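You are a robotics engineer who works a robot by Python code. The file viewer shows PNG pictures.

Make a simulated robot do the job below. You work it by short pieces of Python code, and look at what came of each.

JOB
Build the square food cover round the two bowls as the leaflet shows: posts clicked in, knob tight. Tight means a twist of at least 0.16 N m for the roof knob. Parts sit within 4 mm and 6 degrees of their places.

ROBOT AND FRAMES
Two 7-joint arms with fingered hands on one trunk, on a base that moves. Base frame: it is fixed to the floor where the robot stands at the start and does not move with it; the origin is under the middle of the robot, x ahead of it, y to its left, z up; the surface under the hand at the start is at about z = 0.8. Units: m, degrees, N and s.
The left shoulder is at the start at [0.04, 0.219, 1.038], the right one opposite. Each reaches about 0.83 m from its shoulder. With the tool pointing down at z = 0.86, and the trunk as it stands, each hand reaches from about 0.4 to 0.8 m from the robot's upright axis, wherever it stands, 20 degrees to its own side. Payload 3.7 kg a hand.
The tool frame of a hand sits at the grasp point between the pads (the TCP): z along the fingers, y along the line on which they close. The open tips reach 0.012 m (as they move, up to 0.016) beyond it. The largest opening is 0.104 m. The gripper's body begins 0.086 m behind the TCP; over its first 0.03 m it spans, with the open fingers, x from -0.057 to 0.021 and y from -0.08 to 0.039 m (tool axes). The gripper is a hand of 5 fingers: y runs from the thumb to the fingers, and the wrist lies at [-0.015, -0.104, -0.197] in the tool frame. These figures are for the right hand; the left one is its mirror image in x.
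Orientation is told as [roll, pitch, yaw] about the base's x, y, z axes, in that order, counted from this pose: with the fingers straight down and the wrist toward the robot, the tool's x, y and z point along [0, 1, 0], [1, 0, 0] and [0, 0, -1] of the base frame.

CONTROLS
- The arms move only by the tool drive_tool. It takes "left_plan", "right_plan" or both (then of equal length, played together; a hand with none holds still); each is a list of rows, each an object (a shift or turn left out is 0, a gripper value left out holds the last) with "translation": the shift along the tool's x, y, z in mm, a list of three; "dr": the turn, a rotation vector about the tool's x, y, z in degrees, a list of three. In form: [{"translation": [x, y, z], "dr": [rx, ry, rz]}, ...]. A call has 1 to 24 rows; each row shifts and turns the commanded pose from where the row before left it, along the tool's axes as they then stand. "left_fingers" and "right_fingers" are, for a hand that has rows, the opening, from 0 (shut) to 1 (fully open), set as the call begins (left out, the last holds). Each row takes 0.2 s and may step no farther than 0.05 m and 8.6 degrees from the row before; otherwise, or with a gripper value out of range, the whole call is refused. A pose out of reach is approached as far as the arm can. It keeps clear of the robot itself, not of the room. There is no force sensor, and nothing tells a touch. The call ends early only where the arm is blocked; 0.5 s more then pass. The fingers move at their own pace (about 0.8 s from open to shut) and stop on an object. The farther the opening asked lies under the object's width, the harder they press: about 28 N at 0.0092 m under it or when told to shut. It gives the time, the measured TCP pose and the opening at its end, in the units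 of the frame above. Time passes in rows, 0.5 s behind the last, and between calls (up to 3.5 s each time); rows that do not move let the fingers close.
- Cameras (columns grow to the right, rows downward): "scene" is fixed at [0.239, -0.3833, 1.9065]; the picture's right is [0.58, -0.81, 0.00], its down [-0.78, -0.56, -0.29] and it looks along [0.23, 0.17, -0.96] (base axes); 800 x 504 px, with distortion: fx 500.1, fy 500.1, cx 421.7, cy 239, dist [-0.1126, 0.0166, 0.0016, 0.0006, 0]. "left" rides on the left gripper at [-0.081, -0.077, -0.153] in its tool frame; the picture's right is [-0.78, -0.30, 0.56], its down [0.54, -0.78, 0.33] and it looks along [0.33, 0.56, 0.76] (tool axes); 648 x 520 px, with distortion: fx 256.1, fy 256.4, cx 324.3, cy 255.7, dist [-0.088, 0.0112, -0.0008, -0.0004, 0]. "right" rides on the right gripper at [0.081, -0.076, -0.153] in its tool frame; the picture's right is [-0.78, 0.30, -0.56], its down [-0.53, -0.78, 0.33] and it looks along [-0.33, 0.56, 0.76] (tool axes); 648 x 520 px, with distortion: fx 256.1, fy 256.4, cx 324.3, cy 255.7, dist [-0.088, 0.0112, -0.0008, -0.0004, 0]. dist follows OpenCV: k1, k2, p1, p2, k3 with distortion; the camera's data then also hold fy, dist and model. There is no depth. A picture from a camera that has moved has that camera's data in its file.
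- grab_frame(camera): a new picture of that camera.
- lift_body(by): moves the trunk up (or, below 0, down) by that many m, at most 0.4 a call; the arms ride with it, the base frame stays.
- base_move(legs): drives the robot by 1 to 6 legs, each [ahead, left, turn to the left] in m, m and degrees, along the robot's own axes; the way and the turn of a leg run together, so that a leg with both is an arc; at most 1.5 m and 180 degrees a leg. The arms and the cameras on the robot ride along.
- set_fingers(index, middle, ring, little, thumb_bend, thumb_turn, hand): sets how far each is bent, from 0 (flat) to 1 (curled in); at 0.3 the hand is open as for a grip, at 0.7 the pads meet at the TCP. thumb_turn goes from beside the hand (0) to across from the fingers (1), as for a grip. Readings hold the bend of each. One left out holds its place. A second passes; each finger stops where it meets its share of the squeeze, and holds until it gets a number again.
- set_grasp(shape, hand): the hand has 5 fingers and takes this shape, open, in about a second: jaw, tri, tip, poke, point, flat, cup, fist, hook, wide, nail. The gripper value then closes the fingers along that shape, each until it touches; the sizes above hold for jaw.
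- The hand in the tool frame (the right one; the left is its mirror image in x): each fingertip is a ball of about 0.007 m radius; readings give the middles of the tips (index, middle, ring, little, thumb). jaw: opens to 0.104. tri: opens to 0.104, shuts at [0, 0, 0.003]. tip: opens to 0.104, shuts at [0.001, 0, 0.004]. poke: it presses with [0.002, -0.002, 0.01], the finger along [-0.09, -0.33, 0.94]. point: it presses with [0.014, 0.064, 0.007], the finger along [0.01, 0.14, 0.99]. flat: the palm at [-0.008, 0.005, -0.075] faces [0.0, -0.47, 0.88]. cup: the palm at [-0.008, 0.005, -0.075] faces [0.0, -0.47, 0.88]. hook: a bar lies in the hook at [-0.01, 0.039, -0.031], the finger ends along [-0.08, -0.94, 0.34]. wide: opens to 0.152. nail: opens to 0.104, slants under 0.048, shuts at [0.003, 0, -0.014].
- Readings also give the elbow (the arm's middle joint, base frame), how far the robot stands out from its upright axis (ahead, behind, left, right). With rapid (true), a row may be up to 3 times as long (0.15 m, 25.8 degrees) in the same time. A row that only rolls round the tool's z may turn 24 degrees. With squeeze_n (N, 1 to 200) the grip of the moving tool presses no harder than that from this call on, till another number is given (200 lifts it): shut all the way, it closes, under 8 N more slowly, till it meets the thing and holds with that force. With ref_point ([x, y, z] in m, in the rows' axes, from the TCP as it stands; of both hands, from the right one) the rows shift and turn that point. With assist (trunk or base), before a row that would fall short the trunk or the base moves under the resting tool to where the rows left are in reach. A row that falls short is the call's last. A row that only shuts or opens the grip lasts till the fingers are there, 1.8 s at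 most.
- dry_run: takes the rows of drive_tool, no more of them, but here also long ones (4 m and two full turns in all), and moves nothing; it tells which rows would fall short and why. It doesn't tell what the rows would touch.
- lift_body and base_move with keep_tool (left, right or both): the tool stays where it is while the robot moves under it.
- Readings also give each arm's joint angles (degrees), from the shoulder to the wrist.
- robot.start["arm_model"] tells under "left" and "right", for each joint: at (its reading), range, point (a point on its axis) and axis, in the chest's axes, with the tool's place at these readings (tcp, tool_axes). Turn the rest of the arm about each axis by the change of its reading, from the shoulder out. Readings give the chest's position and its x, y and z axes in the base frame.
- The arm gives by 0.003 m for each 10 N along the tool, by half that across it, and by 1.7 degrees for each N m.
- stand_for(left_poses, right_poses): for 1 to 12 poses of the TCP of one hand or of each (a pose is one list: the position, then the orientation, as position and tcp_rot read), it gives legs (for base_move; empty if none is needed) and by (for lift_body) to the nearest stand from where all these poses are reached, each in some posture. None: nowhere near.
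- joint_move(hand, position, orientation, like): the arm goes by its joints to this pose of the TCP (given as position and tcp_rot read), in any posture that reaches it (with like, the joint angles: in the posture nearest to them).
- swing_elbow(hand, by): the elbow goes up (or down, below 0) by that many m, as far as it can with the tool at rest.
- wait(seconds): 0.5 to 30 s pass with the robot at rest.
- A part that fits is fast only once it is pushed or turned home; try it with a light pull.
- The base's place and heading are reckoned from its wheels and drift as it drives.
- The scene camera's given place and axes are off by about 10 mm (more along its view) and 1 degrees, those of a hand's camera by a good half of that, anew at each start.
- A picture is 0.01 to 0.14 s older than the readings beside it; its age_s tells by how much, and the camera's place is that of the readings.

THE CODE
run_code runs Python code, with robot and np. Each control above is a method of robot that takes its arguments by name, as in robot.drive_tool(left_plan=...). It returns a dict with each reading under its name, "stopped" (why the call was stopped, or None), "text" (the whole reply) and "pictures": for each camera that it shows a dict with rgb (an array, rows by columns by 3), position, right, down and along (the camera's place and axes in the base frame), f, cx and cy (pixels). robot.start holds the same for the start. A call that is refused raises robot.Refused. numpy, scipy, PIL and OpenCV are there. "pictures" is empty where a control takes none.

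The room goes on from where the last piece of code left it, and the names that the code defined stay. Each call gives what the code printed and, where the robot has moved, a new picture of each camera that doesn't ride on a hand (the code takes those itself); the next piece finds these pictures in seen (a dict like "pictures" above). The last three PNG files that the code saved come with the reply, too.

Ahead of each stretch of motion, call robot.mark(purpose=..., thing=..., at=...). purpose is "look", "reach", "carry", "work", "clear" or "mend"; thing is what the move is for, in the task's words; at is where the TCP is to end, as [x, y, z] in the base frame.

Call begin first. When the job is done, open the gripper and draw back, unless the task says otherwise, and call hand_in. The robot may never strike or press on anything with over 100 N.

Request:
begin()

```text
The code runs in /workdir/runs/start0.
clock: 0.0
left_position: [0.588, 0.0543, 1.055]
left_tcp_rot: [0.0, 0.0, 0.0]
left_finger_gap: 0.1037
left_shape: jaw
left_bend: [0.3, 0.3, 0.3, 0.3, 0.3, 0.97]
left_fingertips: [[-0.0063, 0.0578, 0.0021], [0.0111, 0.0589, 0.005], [0.0278, 0.0597, 0.0007], [0.0434, 0.0581, -0.0186], [0.0004, -0.0583, 0.0017]]
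left_joint angles: [109.9, 17.6, -79.4, 73.3, -107.1, 90.1, -125.8]
left_elbow: [0.3298, 0.297, 1.1479]
right_position: [0.4484, -0.3165, 1.0312]
right_tcp_rot: [-0.1, 0.1, 0.0]
right_finger_gap: 0.1035
right_shape: jaw
right_bend: [0.3, 0.3, 0.3, 0.3, 0.3, 0.97]
right_fingertips: [[0.0056, 0.0579, 0.0023], [-0.011, 0.0585, 0.0043], [-0.0288, 0.0596, 0.0], [-0.0434, 0.0573, -0.019], [0.0, -0.0588, 0.0027]]
right_joint angles: [79.7, 60.5, -35.3, 111.9, -106.4, 107.7, -141.8]
right_elbow: [0.2086, -0.4908, 1.0231]
trunk travel left (down, up): [-0.275, 0.196]
robot x, y, heading: [0.0036, 0.0001, -0.2]
stands out: [0.664, 0.409, 0.367, 0.569]
chest position: [0.0029, -0.0015, 1.0368]
chest axes: [[1.0, 0.0, -0.0019], [0.0, 1.0, 0.0013], [0.0019, -0.0013, 1.0]]
at 0 s; pictures: scene
```

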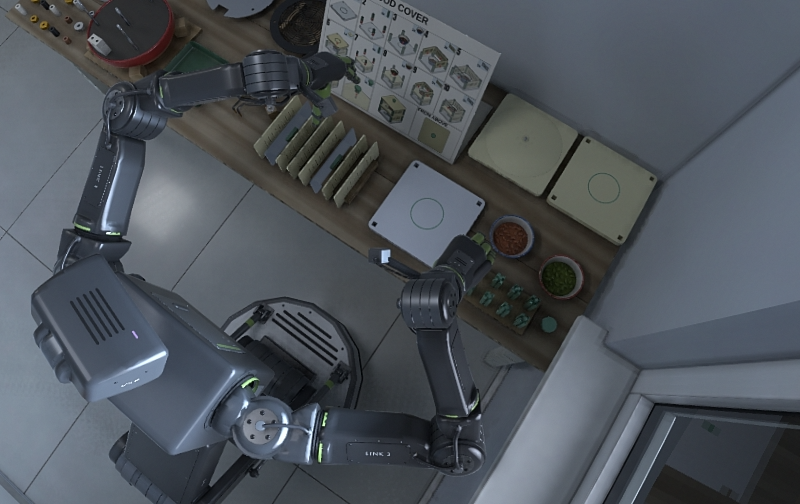

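```python
from PIL import Image
import cv2, os
print(robot.start.keys())
print({k:(v if k!='pictures' else None) for k,v in robot.start.items() if k not in('text',)})
P={}
for c in ['scene','left','right']:
    r=robot.grab_frame(camera=c)
    p=r['pictures'][c]; P[c]=p
    print(c,{k:v for k,v in p.items() if k!='rgb'})
def save(p,name,box=None,s=2,gain=1.0):
    a=p['rgb'] if isinstance(p,dict) else p
    if box: a=a[box[1]:box[3],box[0]:box[2]]
    a=cv2.resize(np.ascontiguousarray(a),None,fx=s,fy=s,interpolation=cv2.INTER_CUBIC)
    a=np.clip(a.astype(float)*gain,0,255).astype(np.uint8)
    Image.fromarray(a).save(name)
save(P['scene'],'s.png',(300,0,520,180),6,1.4)
save(P['left'],'l.png',None,2,1.2)
save(P['right'],'r.png',None,2,1.2)
```

```text
dict_keys(['stopped', 'text', 'clock', 'left_position', 'left_tcp_rot', 'left_finger_gap', 'left_shape', 'left_bend', 'left_fingertips', 'left_joint angles', 'left_elbow', 'right_position', 'right_tcp_rot', 'right_finger_gap', 'right_shape', 'right_bend', 'right_fingertips', 'right_joint angles', 'right_elbow', 'trunk travel left (down, up)', 'robot x, y, heading', 'stands out', 'chest position', 'chest axes', 'pictures', 'arm_model'])
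{'stopped': None, 'clock': 0.0, 'left_position': [0.588, 0.0543, 1.055], 'left_tcp_rot': [0.0, 0.0, 0.0], 'left_finger_gap': 0.1037, 'left_shape': 'jaw', 'left_bend': [0.3, 0.3, 0.3, 0.3, 0.3, 0.97], 'left_fingertips': [[-0.0063, 0.0578, 0.0021], [0.0111, 0.0589, 0.005], [0.0278, 0.0597, 0.0007], [0.0434, 0.0581, -0.0186], [0.0004, -0.0583, 0.0017]], 'left_joint angles': [109.9, 17.6, -79.4, 73.3, -107.1, 90.1, -125.8], 'left_elbow': [0.3298, 0.297, 1.1479], 'right_position': [0.4484, -0.3165, 1.0312], 'right_tcp_rot': [-0.1, 0.1, 0.0], 'right_finger_gap': 0.1035, 'right_shape': 'jaw', 'right_bend': [0.3, 0.3, 0.3, 0.3, 0.3, 0.97], 'right_fingertips': [[0.0056, 0.0579, 0.0023], [-0.011, 0.0585, 0.0043], [-0.0288, 0.0596, 0.0], [-0.0434, 0.0573, -0.019], [0.0, -0.0588, 0.0027]], 'right_joint angles': [79.7, 60.5, -35.3, 111.9, -106.4, 107.7, -141.8], 'right_elbow': [0.2086, -0.4908, 1.0231], 'trunk travel left (down, up)': [-0.275, 0.196], 'robot x, y, heading': [0.0036, 0.0001, -0.2], 'stands out': [0.664, 0.409, 0.367, 0.569], 'chest position': [0.0029, -0.0015, 1.0368], 'chest axes': [[1.0, 0.0, -0.0019], [0.0, 1.0, 0.0013], [0.0019, -0.0013, 1.0]], 'pictures': None, 'arm_model': {'left': {'at': [109.85, 17.62, -79.42, 73.3, -107.15, 90.14, -125.84], 'range': [[-66.0, 170.0], [-23.0, 147.0], [-147.0, 147.0], [2.0, 144.0], [-164.0, 164.0], [-115.0, 115.0], [-172.0, 172.0]], 'point': [[0.0381, 0.152, 0.0005], [0.0381, 0.2205, 0.0004], [0.1233, 0.2493, 0.0313], [0.3266, 0.2979, 0.1089], [0.3861, 0.2332, 0.147], [0.4787, 0.0719, 0.2181], [0.5119, 0.0718, 0.1743]], 'axis': [[0.0, -1.0, 0.0013], [-0.3413, 0.0012, 0.9399], [-0.8959, -0.303, -0.3249], [0.3877, -0.1761, -0.9048], [-0.4652, 0.81, -0.357], [0.6461, 0.5864, 0.4886], [-0.6039, 0.0014, 0.797]], 'slides': [False, False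, False, False, False, False, False], 'tcp': [0.5837, 0.0566, 0.0212], 'tool_axes': [[0.0, 1.0, -0.0018], [1.0, 0.0, 0.0027], [0.0027, -0.0018, -1.0]]}, 'right': {'at': [79.67, 60.5, -35.35, 111.89, -106.41, 107.7, -141.84], 'range': [[-66.0, 170.0], [-23.0, 147.0], [-147.0, 147.0], [2.0, 144.0], [-164.0, 164.0], [-115.0, 115.0], [-172.0, 172.0]], 'point': [[0.0381, -0.1493, 0.0009], [0.0381, -0.2178, 0.0009], [0.0842, -0.3006, -0.0073], [0.2046, -0.4882, -0.0122], [0.2571, -0.4469, 0.0566], [0.3394, -0.3295, 0.1947], [0.3726, -0.3296, 0.1508]], 'axis': [[0.0, -1.0, 0.0013], [-0.1775, -0.0013, -0.9841], [0.4846, -0.8705, -0.0863], [-0.5959, -0.4007, 0.6959], [0.4134, 0.5898, 0.6937], [-0.492, 0.7858, -0.3748], [0.6042, -0.0018, -0.7968]], 'slides': [False, False, False, False, False, False, False], 'tcp': [0.4444, -0.3149, -0.0023], 'tool_axes': [[0.0004, 1.0, -0.0019], [1.0, -0.0004, 0.003], [0.003, -0.0019, -1.0]]}}}
scene {'position': array([ 0.239 , -0.3833,  1.9065]), 'right': array([ 0.5799, -0.8147,  0.    ]), 'down': array([-0.7801, -0.5552, -0.2884]), 'along': array([ 0.235 ,  0.1672, -0.9575]), 'f': 500.1, 'cx': 421.7, 'cy': 239.0, 'fy': 500.1, 'dist': array([-0.1126,  0.0166,  0.0016,  0.0006,  0.    ]), 'model': 'radial', 'age_s': 0.094}
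left {'position': array([ 0.512 , -0.0273,  1.2068]), 'right': array([-0.2969, -0.7754, -0.5573]), 'down': array([-0.7769,  0.5356, -0.331 ]), 'along': array([ 0.5552,  0.3347, -0.7613]), 'f': 256.1, 'cx': 324.3, 'cy': 255.7, 'fy': 256.4, 'dist': array([-0.088 ,  0.0112, -0.0008, -0.0004,  0.    ]), 'model': 'radial', 'age_s': 0.042}
right {'position': array([ 0.3719, -0.2358,  1.1848]), 'right': array([ 0.2955, -0.7759,  0.5573]), 'down': array([-0.7771, -0.5346, -0.3322]), 'along': array([ 0.5557, -0.3349, -0.7609]), 'f': 256.1, 'cx': 324.3, 'cy': 255.7, 'fy': 256.4, 'dist': array([-0.088 ,  0.0112, -0.0008, -0.0004,  0.    ]), 'model': 'radial', 'age_s': 0.034}
at 0 s; pictures: s.png, l.png, r.png
```

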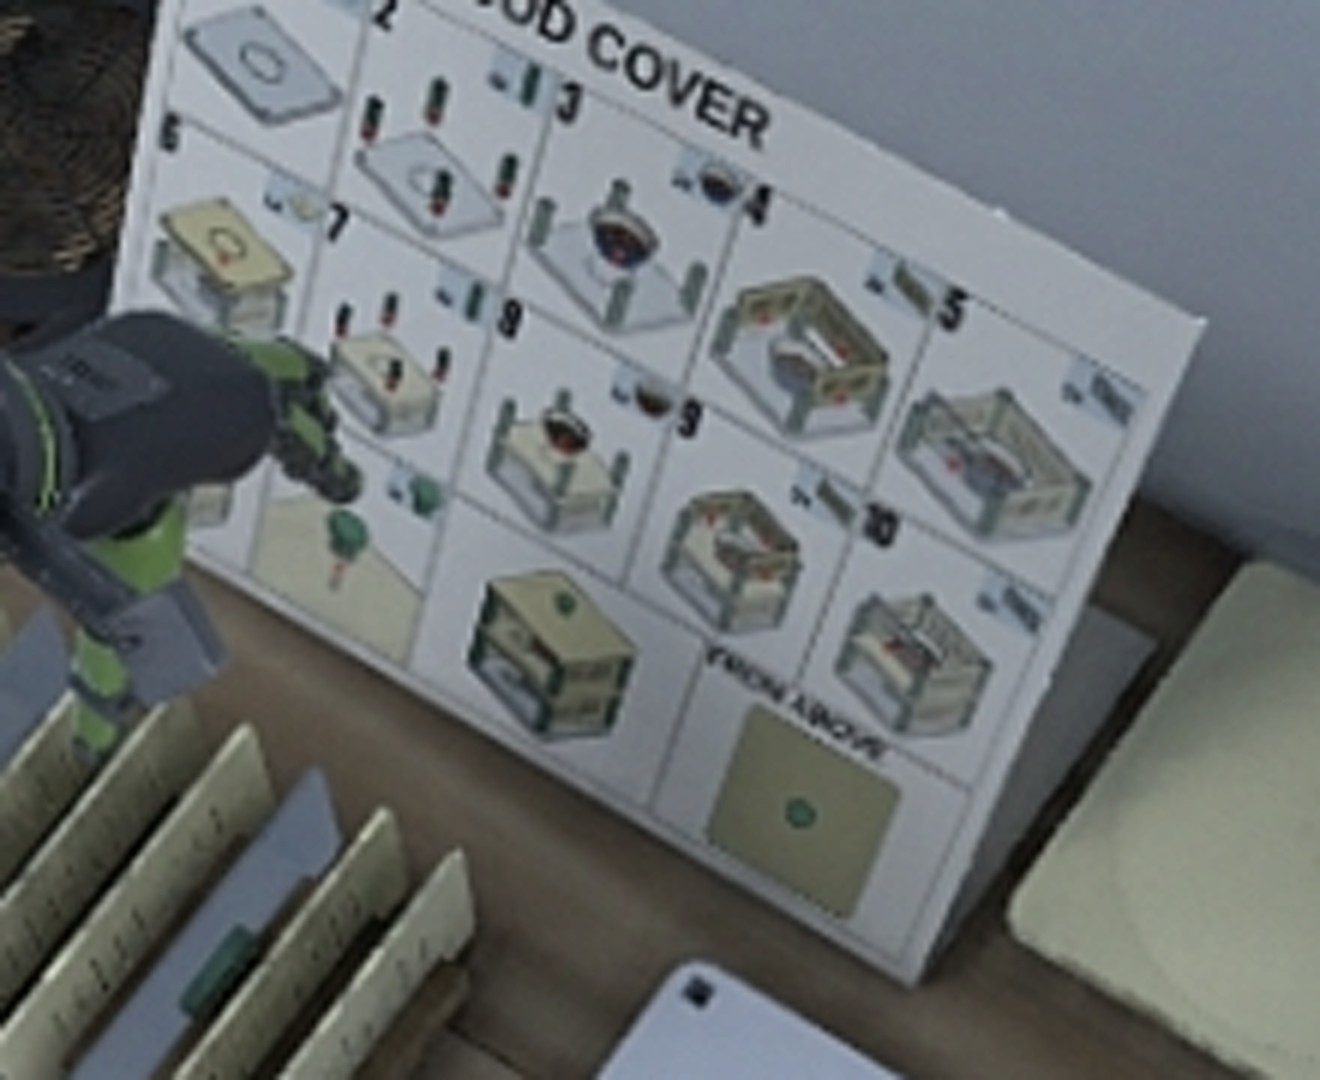

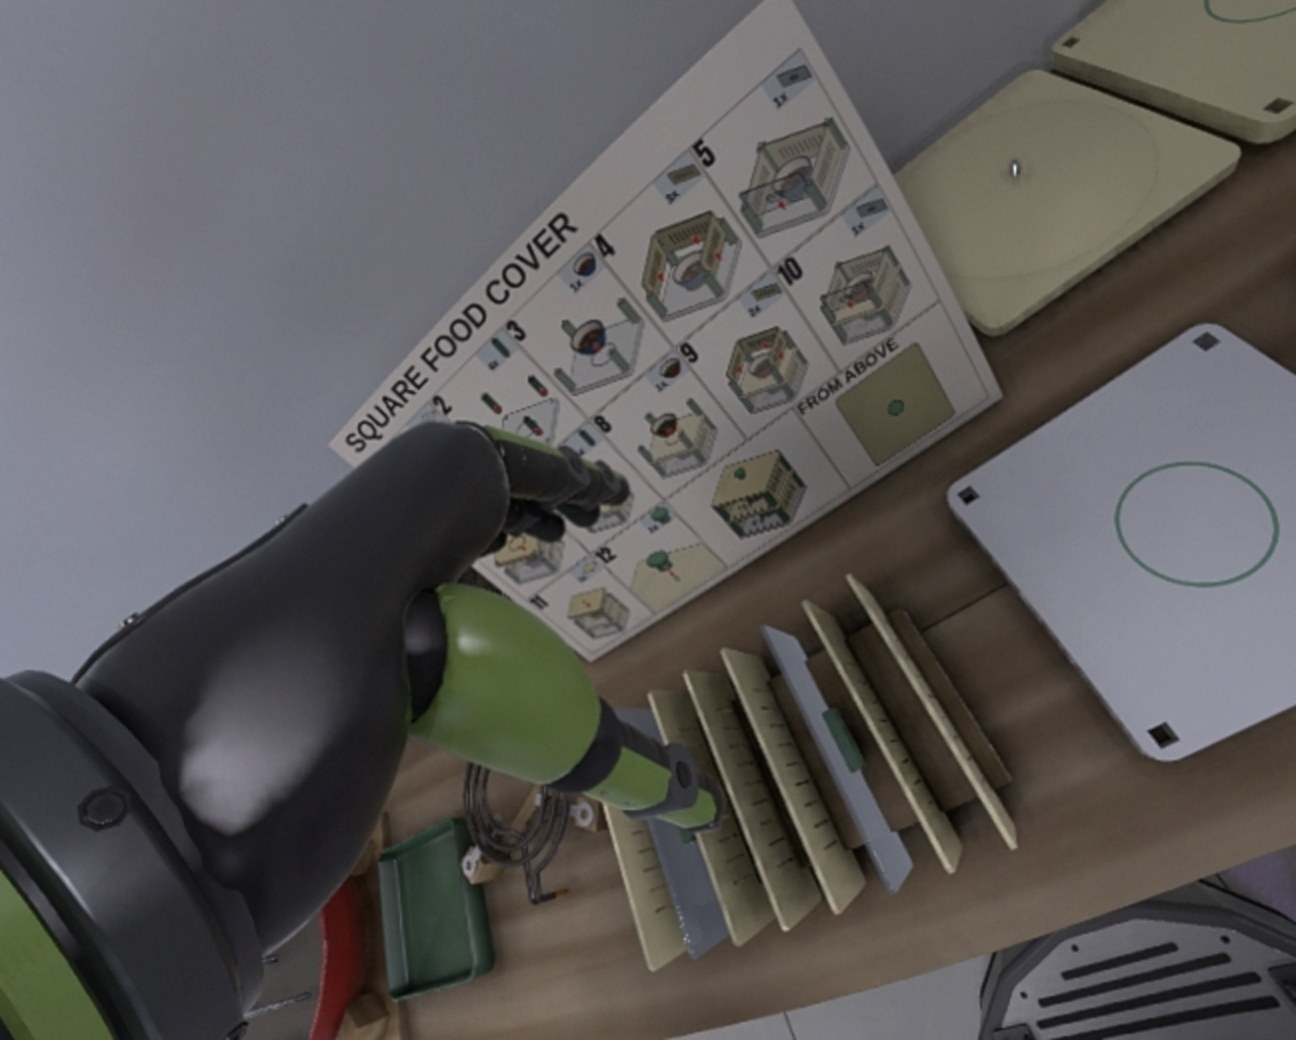

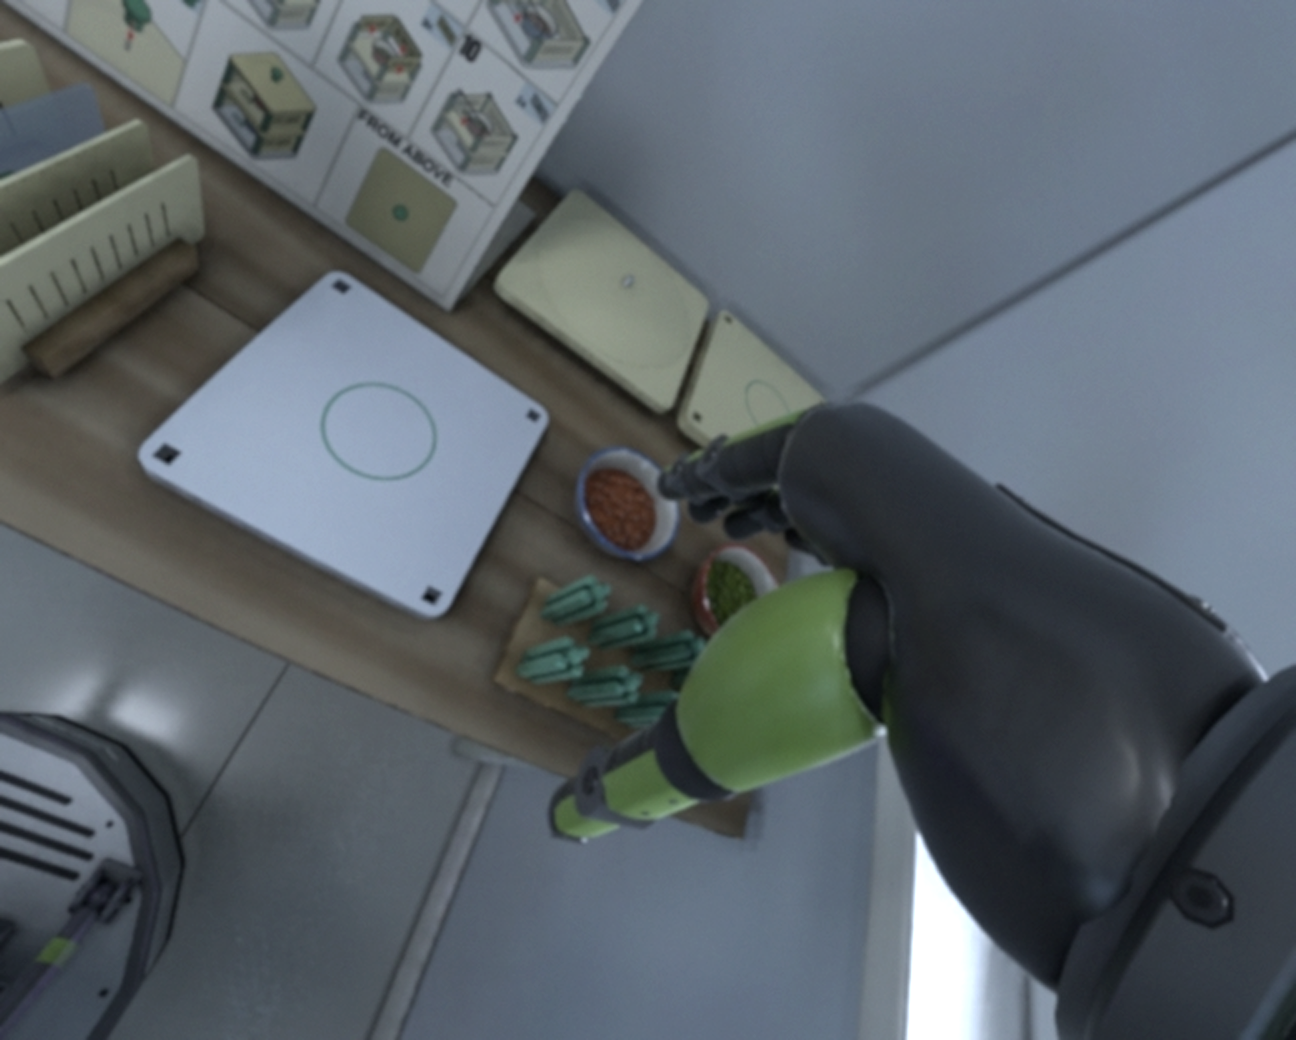

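```python
import time
def Kof(p): return np.array([[p['f'],0,p['cx']],[0,p['fy'],p['cy']],[0,0,1.]])
def Rof(p):
    R=np.array([p['right'],p['down'],p['along']],float)
    u,s,vt=np.linalg.svd(R); return u@vt
def ray(p,uv):
    uv=np.array(uv,float).reshape(-1,1,2)
    n=cv2.undistortPointsIter(uv,Kof(p),np.array(p['dist'],float),None,None,(cv2.TERM_CRITERIA_COUNT|cv2.TERM_CRITERIA_EPS,100,1e-9)).reshape(-1,2)
    d=np.c_[n,np.ones(len(n))]@Rof(p)
    return d/np.linalg.norm(d,axis=1)[:,None]
def onz(p,uv,z):
    d=ray(p,uv); o=np.array(p['position'])
    return (o+d*((z-o[2])/d[:,2])[:,None]).squeeze()
def proj(p,X):
    X=np.array(X,float).reshape(-1,3)
    c=(X-np.array(p['position']))@Rof(p).T
    x=c[:,0]/c[:,2]; y=c[:,1]/c[:,2]; r2=x*x+y*y
    k1,k2,p1,p2,k3=p['dist']
    rad=1+k1*r2+k2*r2**2+k3*r2**3
    xd=x*rad+2*p1*x*y+p2*(r2+2*x*x); yd=y*rad+p1*(r2+2*y*y)+2*p2*x*y
    out=np.c_[p['f']*xd+p['cx'],p['fy']*yd+p['cy']]
    out[c[:,2]<=0]=-1e4
    return out
def tri(obs):
    A=np.zeros((3,3));b=np.zeros(3);L=[]
    for p,uv in obs:
        d=ray(p,uv)[0];o=np.array(p['position']);M=np.eye(3)-np.outer(d,d);A+=M;b+=M@o;L.append((M,o))
    X=np.linalg.solve(A,b)
    return X,[round(float(np.linalg.norm(M@(X-o))),4) for M,o in L]
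def planeview(p,o,ex,ey,W,H,res):
    u,v=np.meshgrid(np.arange(W),np.arange(H))
    X=np.array(o)+u.reshape(-1,1)*res*np.array(ex)+v.reshape(-1,1)*res*np.array(ey)
    q=proj(p,X).astype(np.float32)
    return cv2.remap(np.ascontiguousarray(p['rgb']),q[:,0].reshape(H,W),q[:,1].reshape(H,W),cv2.INTER_CUBIC)
def rect(p,quad,W,H):
    n=ray(p,quad)@Rof(p).T; n=(n[:,:2]/n[:,2:]).astype(np.float32)
    Hm=cv2.getPerspectiveTransform(np.float32([[0,0],[W,0],[W,H],[0,H]]),n)
    u,v=np.meshgrid(np.arange(W),np.arange(H))
    c=np.c_[u.ravel(),v.ravel(),np.ones(W*H)]@Hm.T
    c=c/c[:,2:]
    q=proj(p,c@Rof(p)+p['position']).astype(np.float32)
    return cv2.remap(np.ascontiguousarray(p['rgb']),q[:,0].reshape(H,W),q[:,1].reshape(H,W),cv2.INTER_LANCZOS4)
a=rect(P['left'],[(165,222),(392,-8),(501,198),(295,330)],1600,1150)
save(a,'l.png',None,1,1.5)
save(P['scene'],'s.png',(440,70,680,380),5,1.6)
save(P['scene'],'s2.png',(230,70,500,290),5,1.5)
```

```text
at 0 s; pictures: l.png, s.png, s2.png
```

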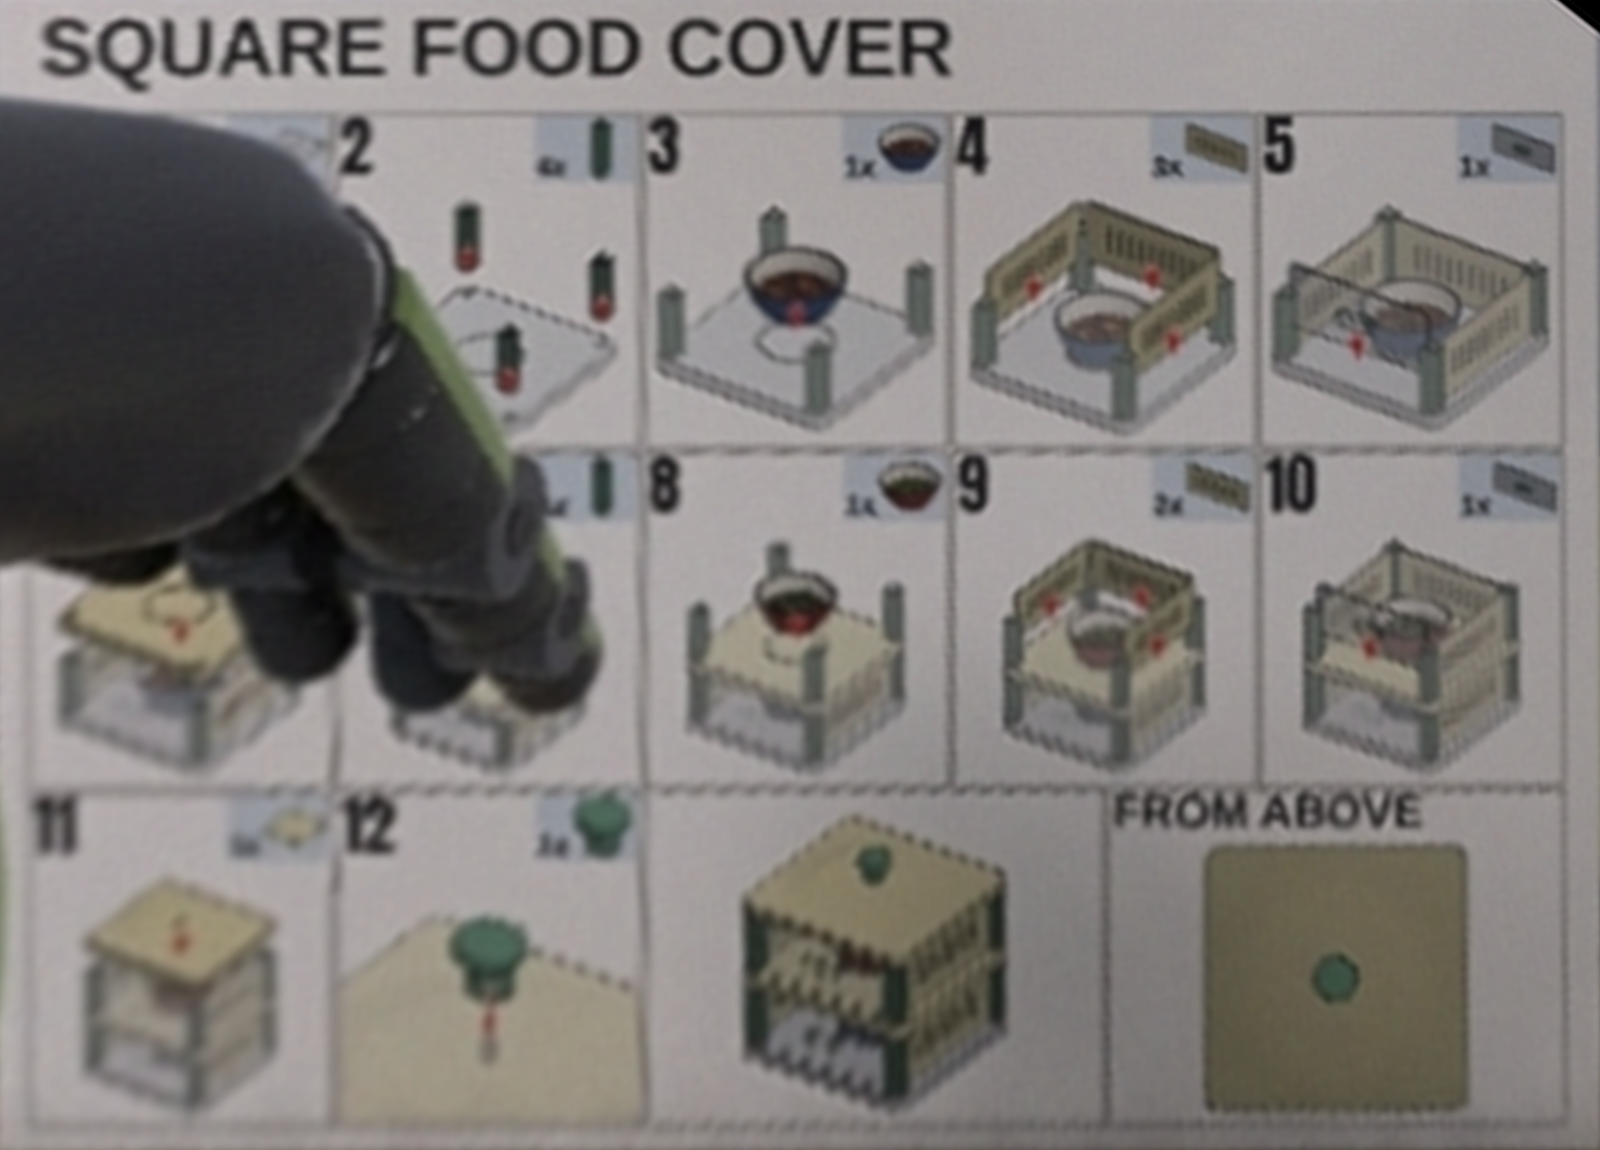

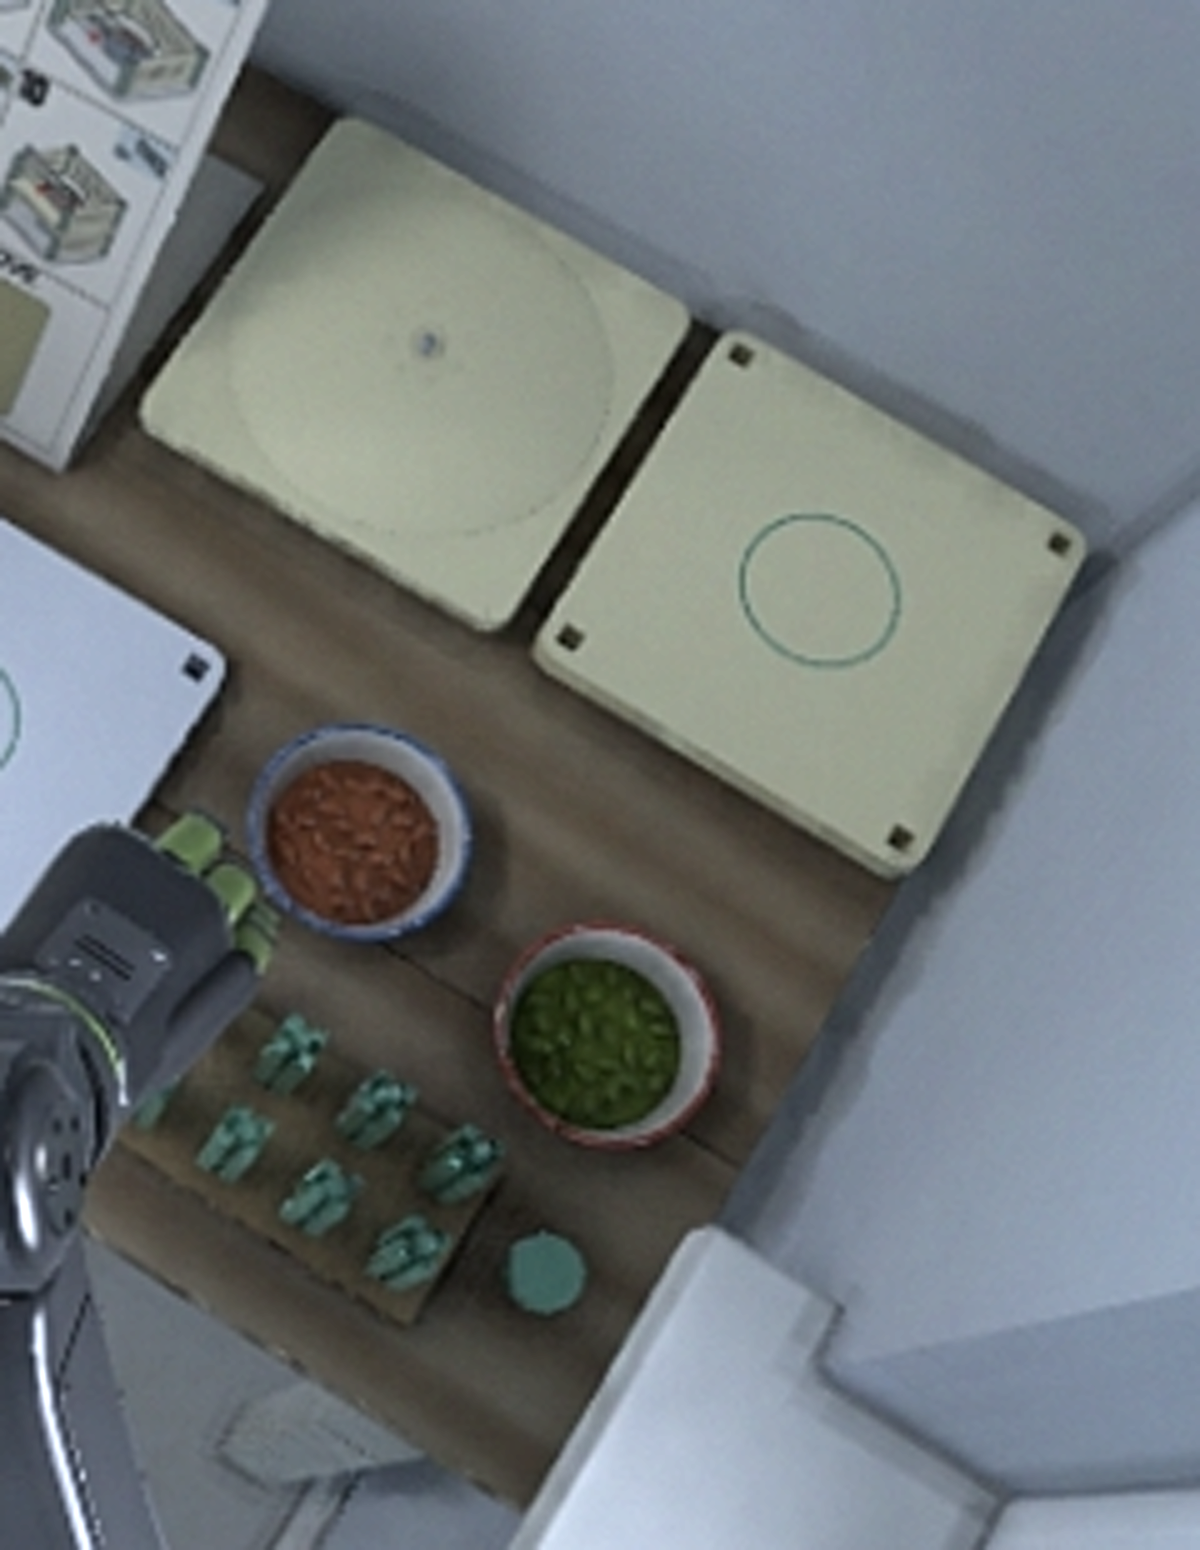

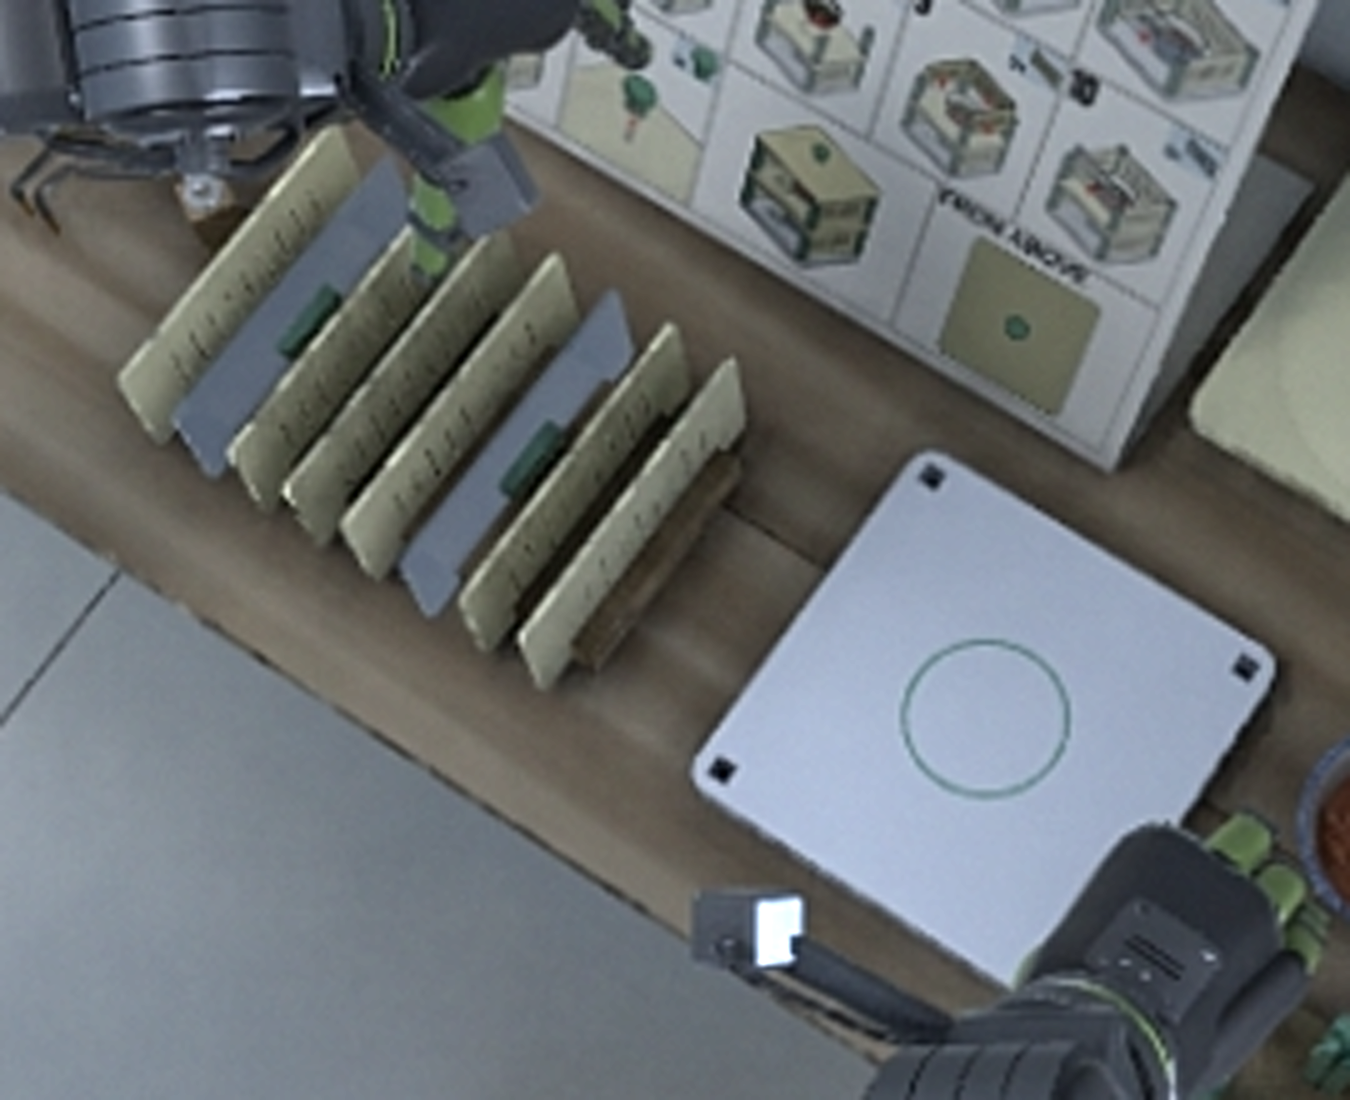

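```python
S,Lp,Rp=P['scene'],P['left'],P['right']
def z2(u,v,x0,y0,s): return ((u+0.5)/s-0.5+x0,(v+0.5)/s-0.5+y0)
pts={
'bFL':[(S,z2(932,477,230,70,5)),(Lp,z2(968,495,0,0,2)),(Rp,z2(341,287,0,0,2))],
'bFR':[(S,z2(1245,667,230,70,5)),(Lp,z2(1206,341,0,0,2)),(Rp,z2(533,414,0,0,2))],
'bNL':[(S,z2(721,770,230,70,5)),(Lp,z2(1161,735,0,0,2)),(Rp,z2(166,454,0,0,2))],
'stud':[(S,z2(428,343,440,70,5)),(Lp,z2(1015,165,0,0,2)),(Rp,z2(628,281,0,0,2))],
'mNL':[(S,z2(570,637,440,70,5)),(Lp,z2(1278,105,0,0,2)),(Rp,z2(697,416,0,0,2))],
'mFL':[(S,z2(740,355,440,70,5)),(Lp,z2(1071,42,0,0,2)),(Rp,z2(728,319,0,0,2))],
'w1F':[(S,z2(733,357,230,70,5)),(Lp,z2(850,576,0,0,2)),(Rp,z2(192,157,0,0,2))],
'w1N':[(S,z2(520,635,230,70,5)),(Lp,z2(1013,846,0,0,2))],
}
for k,o in pts.items():
    print(k,tri(o), tri(o[1:]) if len(o)>2 else '')
# top-down view: picture right = -y, down = -x
def topview(p,z,x1=0.95,y1=0.35,W=1400,H=850,res=0.0008):
    a=planeview(p,[x1,y1,z],[0,-1,0],[-1,0,0],W,H,res)
    a=np.clip(a*1.5,0,255).astype(np.uint8).copy()
    st=0.1 if res>0.0005 else 0.05
    for y in np.arange(np.floor(y1/st)*st,y1-W*res,-st):
        u=int((y1-y)/res); cv2.line(a,(u,0),(u,12),(255,255,0),1); cv2.putText(a,'%.2f'%y,(u-15,26),0,0.45,(255,255,0),1)
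        for x in np.arange(np.floor(x1/st)*st,x1-H*res,-st):
            v=int((x1-x)/res); cv2.drawMarker(a,(u,v),(255,255,0),cv2.MARKER_CROSS,6,1)
    for x in np.arange(np.floor(x1/st)*st,x1-H*res,-st):
        v=int((x1-x)/res); cv2.putText(a,'%.2f'%x,(2,v+4),0,0.45,(255,255,0),1)
    return a
Image.fromarray(topview(S,0.8)).save('s.png')
save(Rp,'r.png',(230,80,420,400),5,1.5)
save(Lp,'l.png',(430,0,648,200),6,1.5)
```

```text
bFL (array([ 0.64058844, -0.08594217,  0.83544868]), [0.0057, 0.0032, 0.0044]) (array([ 0.64230595, -0.08843022,  0.83040162]), [0.0021, 0.0021])
bFR (array([ 0.6457585 , -0.2562144 ,  0.83572283]), [0.004, 0.0014, 0.0043]) (array([ 0.64836036, -0.26021519,  0.82922148]), [0.0013, 0.0013])
bNL (array([ 0.47016086, -0.09031012,  0.83113936]), [0.0045, 0.0047, 0.0032]) (array([ 0.47065111, -0.09233757,  0.82786522]), [0.0032, 0.0032])
stud (array([ 0.82976015, -0.26169359,  0.86838925]), [0.0064, 0.0024, 0.0055]) (array([ 0.83292064, -0.26613245,  0.86322138]), [0.0022, 0.0022])
mNL (array([ 0.74801758, -0.38969146,  0.85599713]), [0.005, 0.0005, 0.0049]) (array([ 0.7518001 , -0.39614363,  0.84931116]), [0.001, 0.001])
mFL (array([ 0.91883057, -0.38454612,  0.85621887]), [0.0071, 0.0017, 0.0057]) (array([ 0.92365866, -0.39105375,  0.85006396]), [0.0012, 0.0012])
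w1F (array([0.61601633, 0.00643276, 0.88930955]), [0.0067, 0.0047, 0.0034]) (array([0.61502362, 0.00299198, 0.88836312]), [0.0022, 0.0022])
w1N (array([0.45808391, 0.00184282, 0.89346165]), [0.0054, 0.0054])
at 0 s; pictures: s.png, r.png, l.png
```

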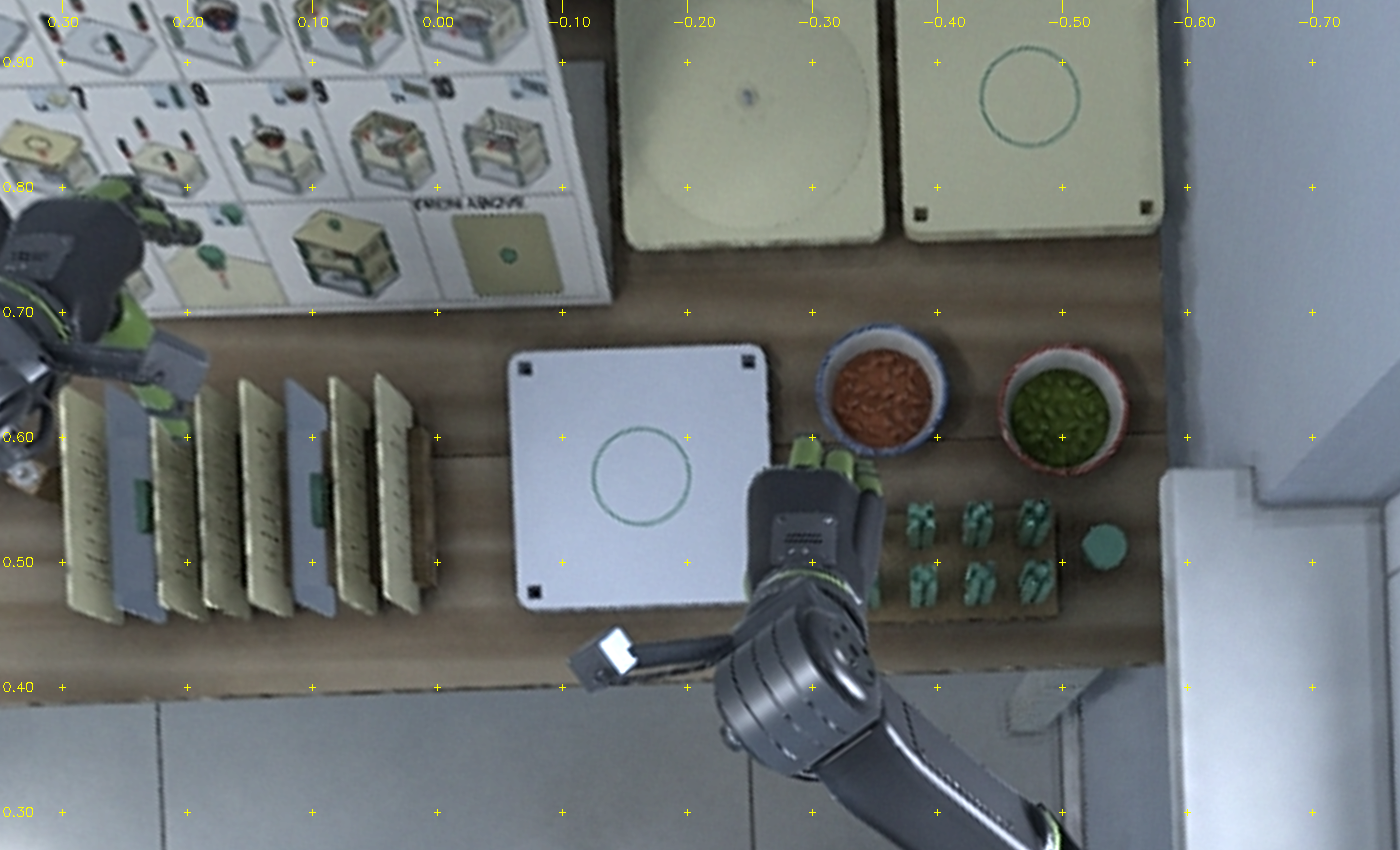

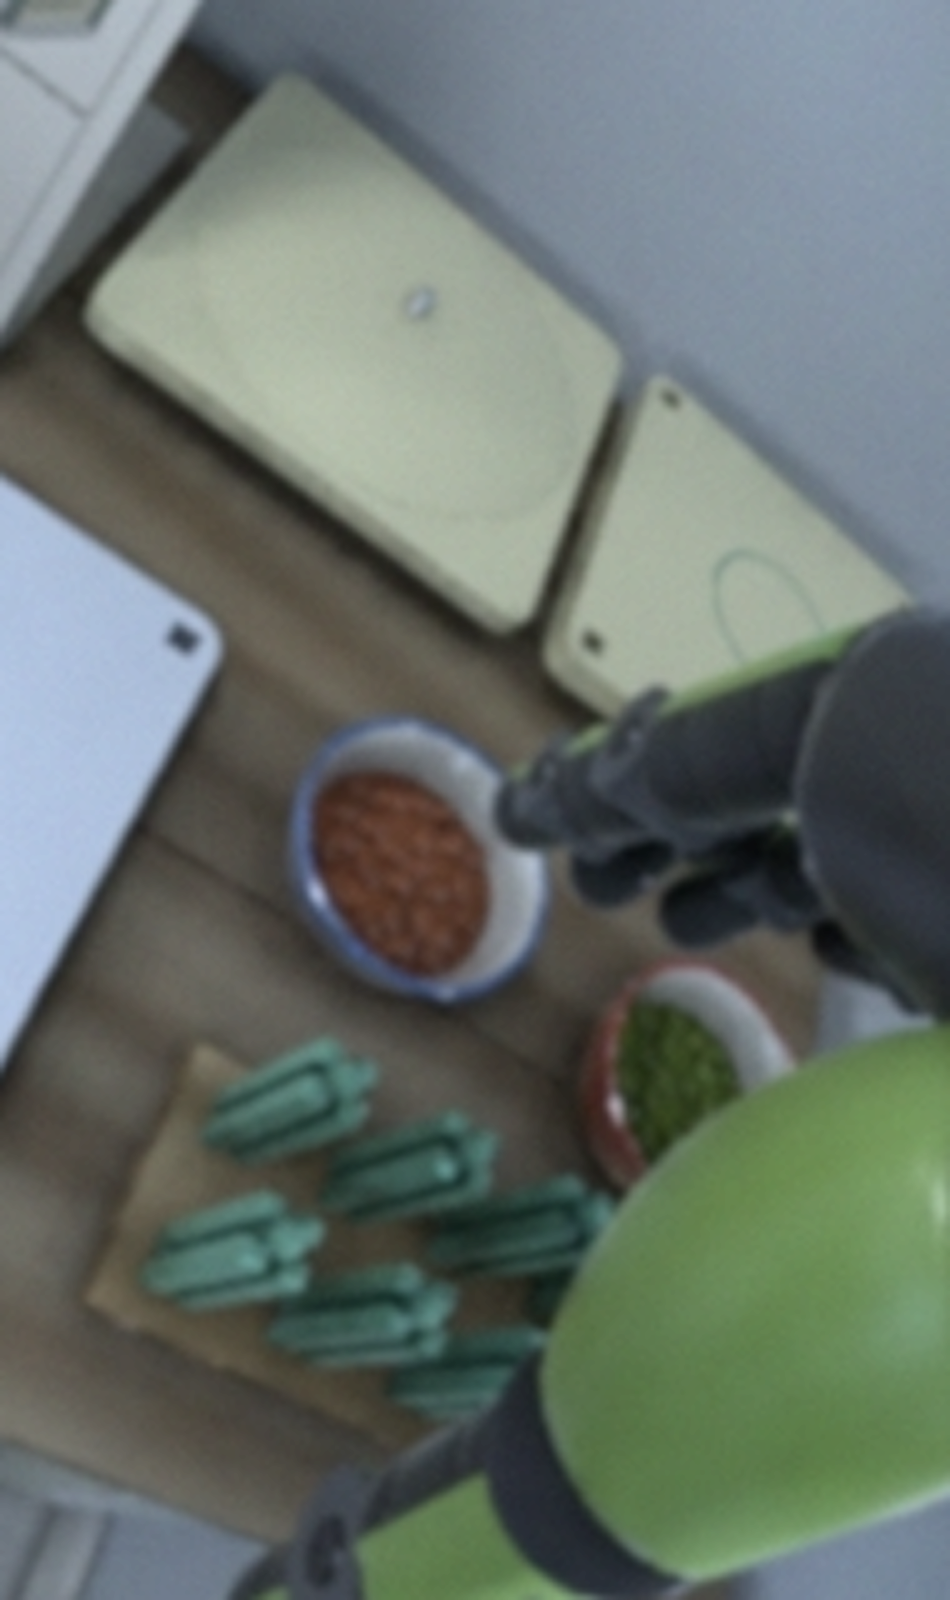

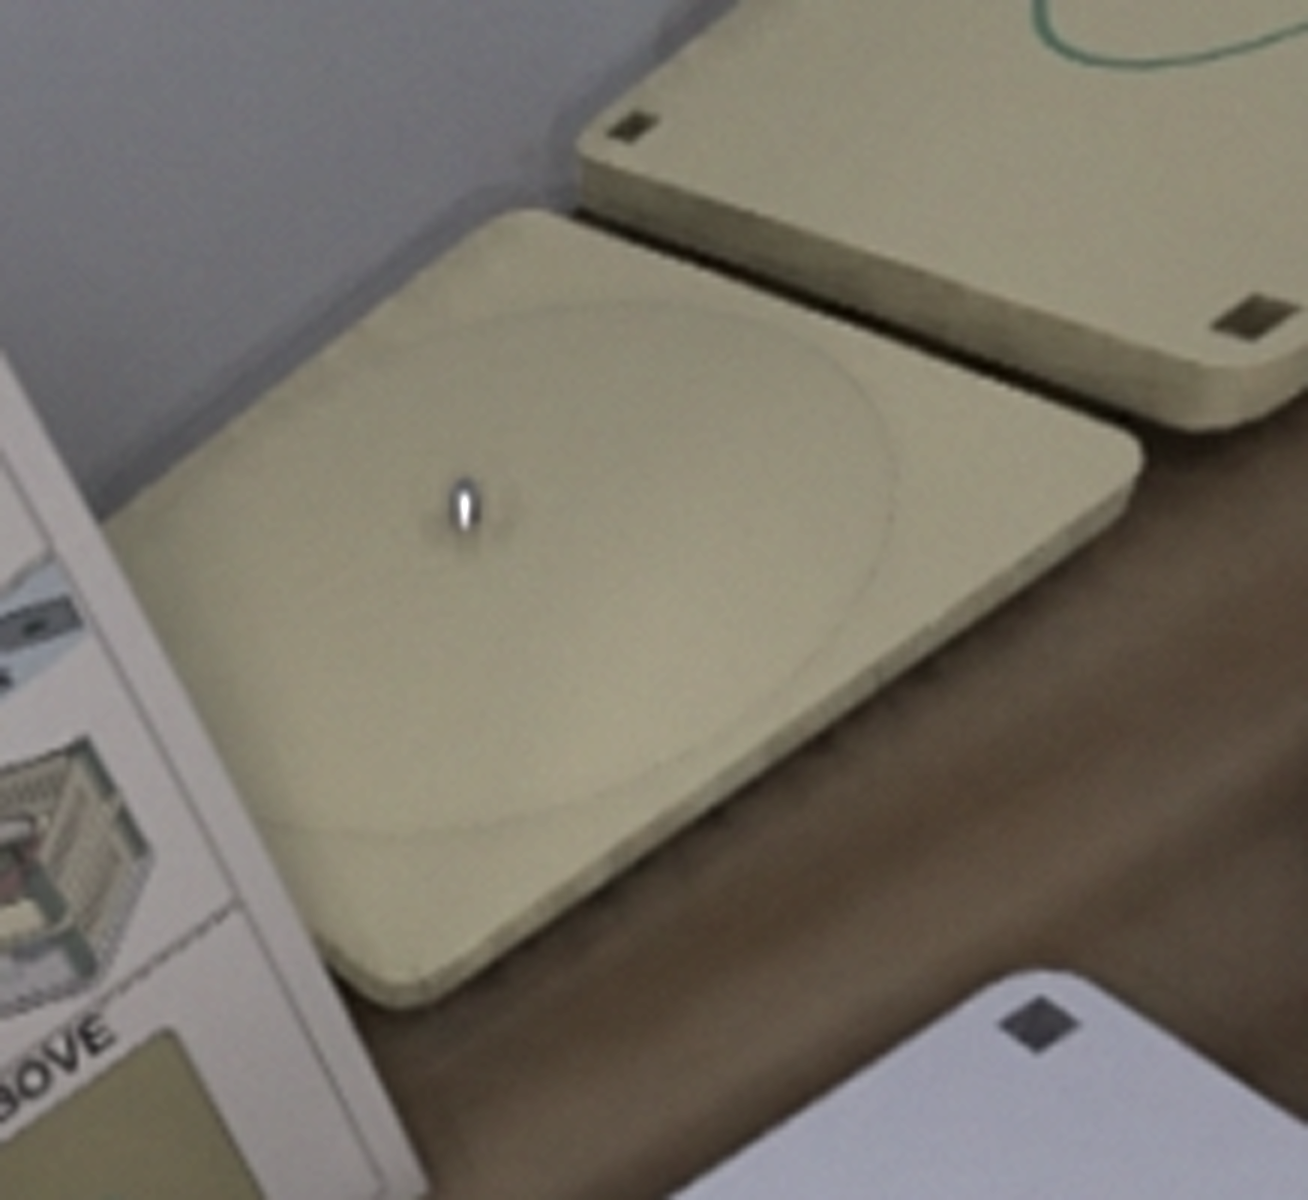

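```python
a=robot.grab_frame(camera='right'); b=robot.grab_frame(camera='right')
print(a['text']); 
print(np.abs(a['pictures']['right']['rgb'].astype(int)-b['pictures']['right']['rgb']).mean(), a['pictures']['right']['position'],b['pictures']['right']['position'])
d=robot.dry_run(right_plan=[{'translation':[0,0,100],'dr':[0,0,0]}])
print(d)
print([m for m in dir(robot) if not m.startswith('_')])
```

```text
taken
2.32852267331434 [ 0.3719 -0.2358  1.1848] [ 0.3719 -0.2358  1.1848]
{'stopped': None, 'text': 'every row is in reach\nright fingertips at the last pose, as now bent (base frame): [[0.505, -0.311, 0.93], [0.506, -0.328, 0.929], [0.506, -0.345, 0.933], [0.504, -0.36, 0.952], [0.388, -0.317, 0.931]]', 'every row is in reach': '', 'right fingertips at the last pose, as now bent (base frame)': [[0.505, -0.311, 0.93], [0.506, -0.328, 0.929], [0.506, -0.345, 0.933], [0.504, -0.36, 0.952], [0.388, -0.317, 0.931]], 'pictures': {}}
['Refused', 'start']
at 0 s; pictures: scene
```

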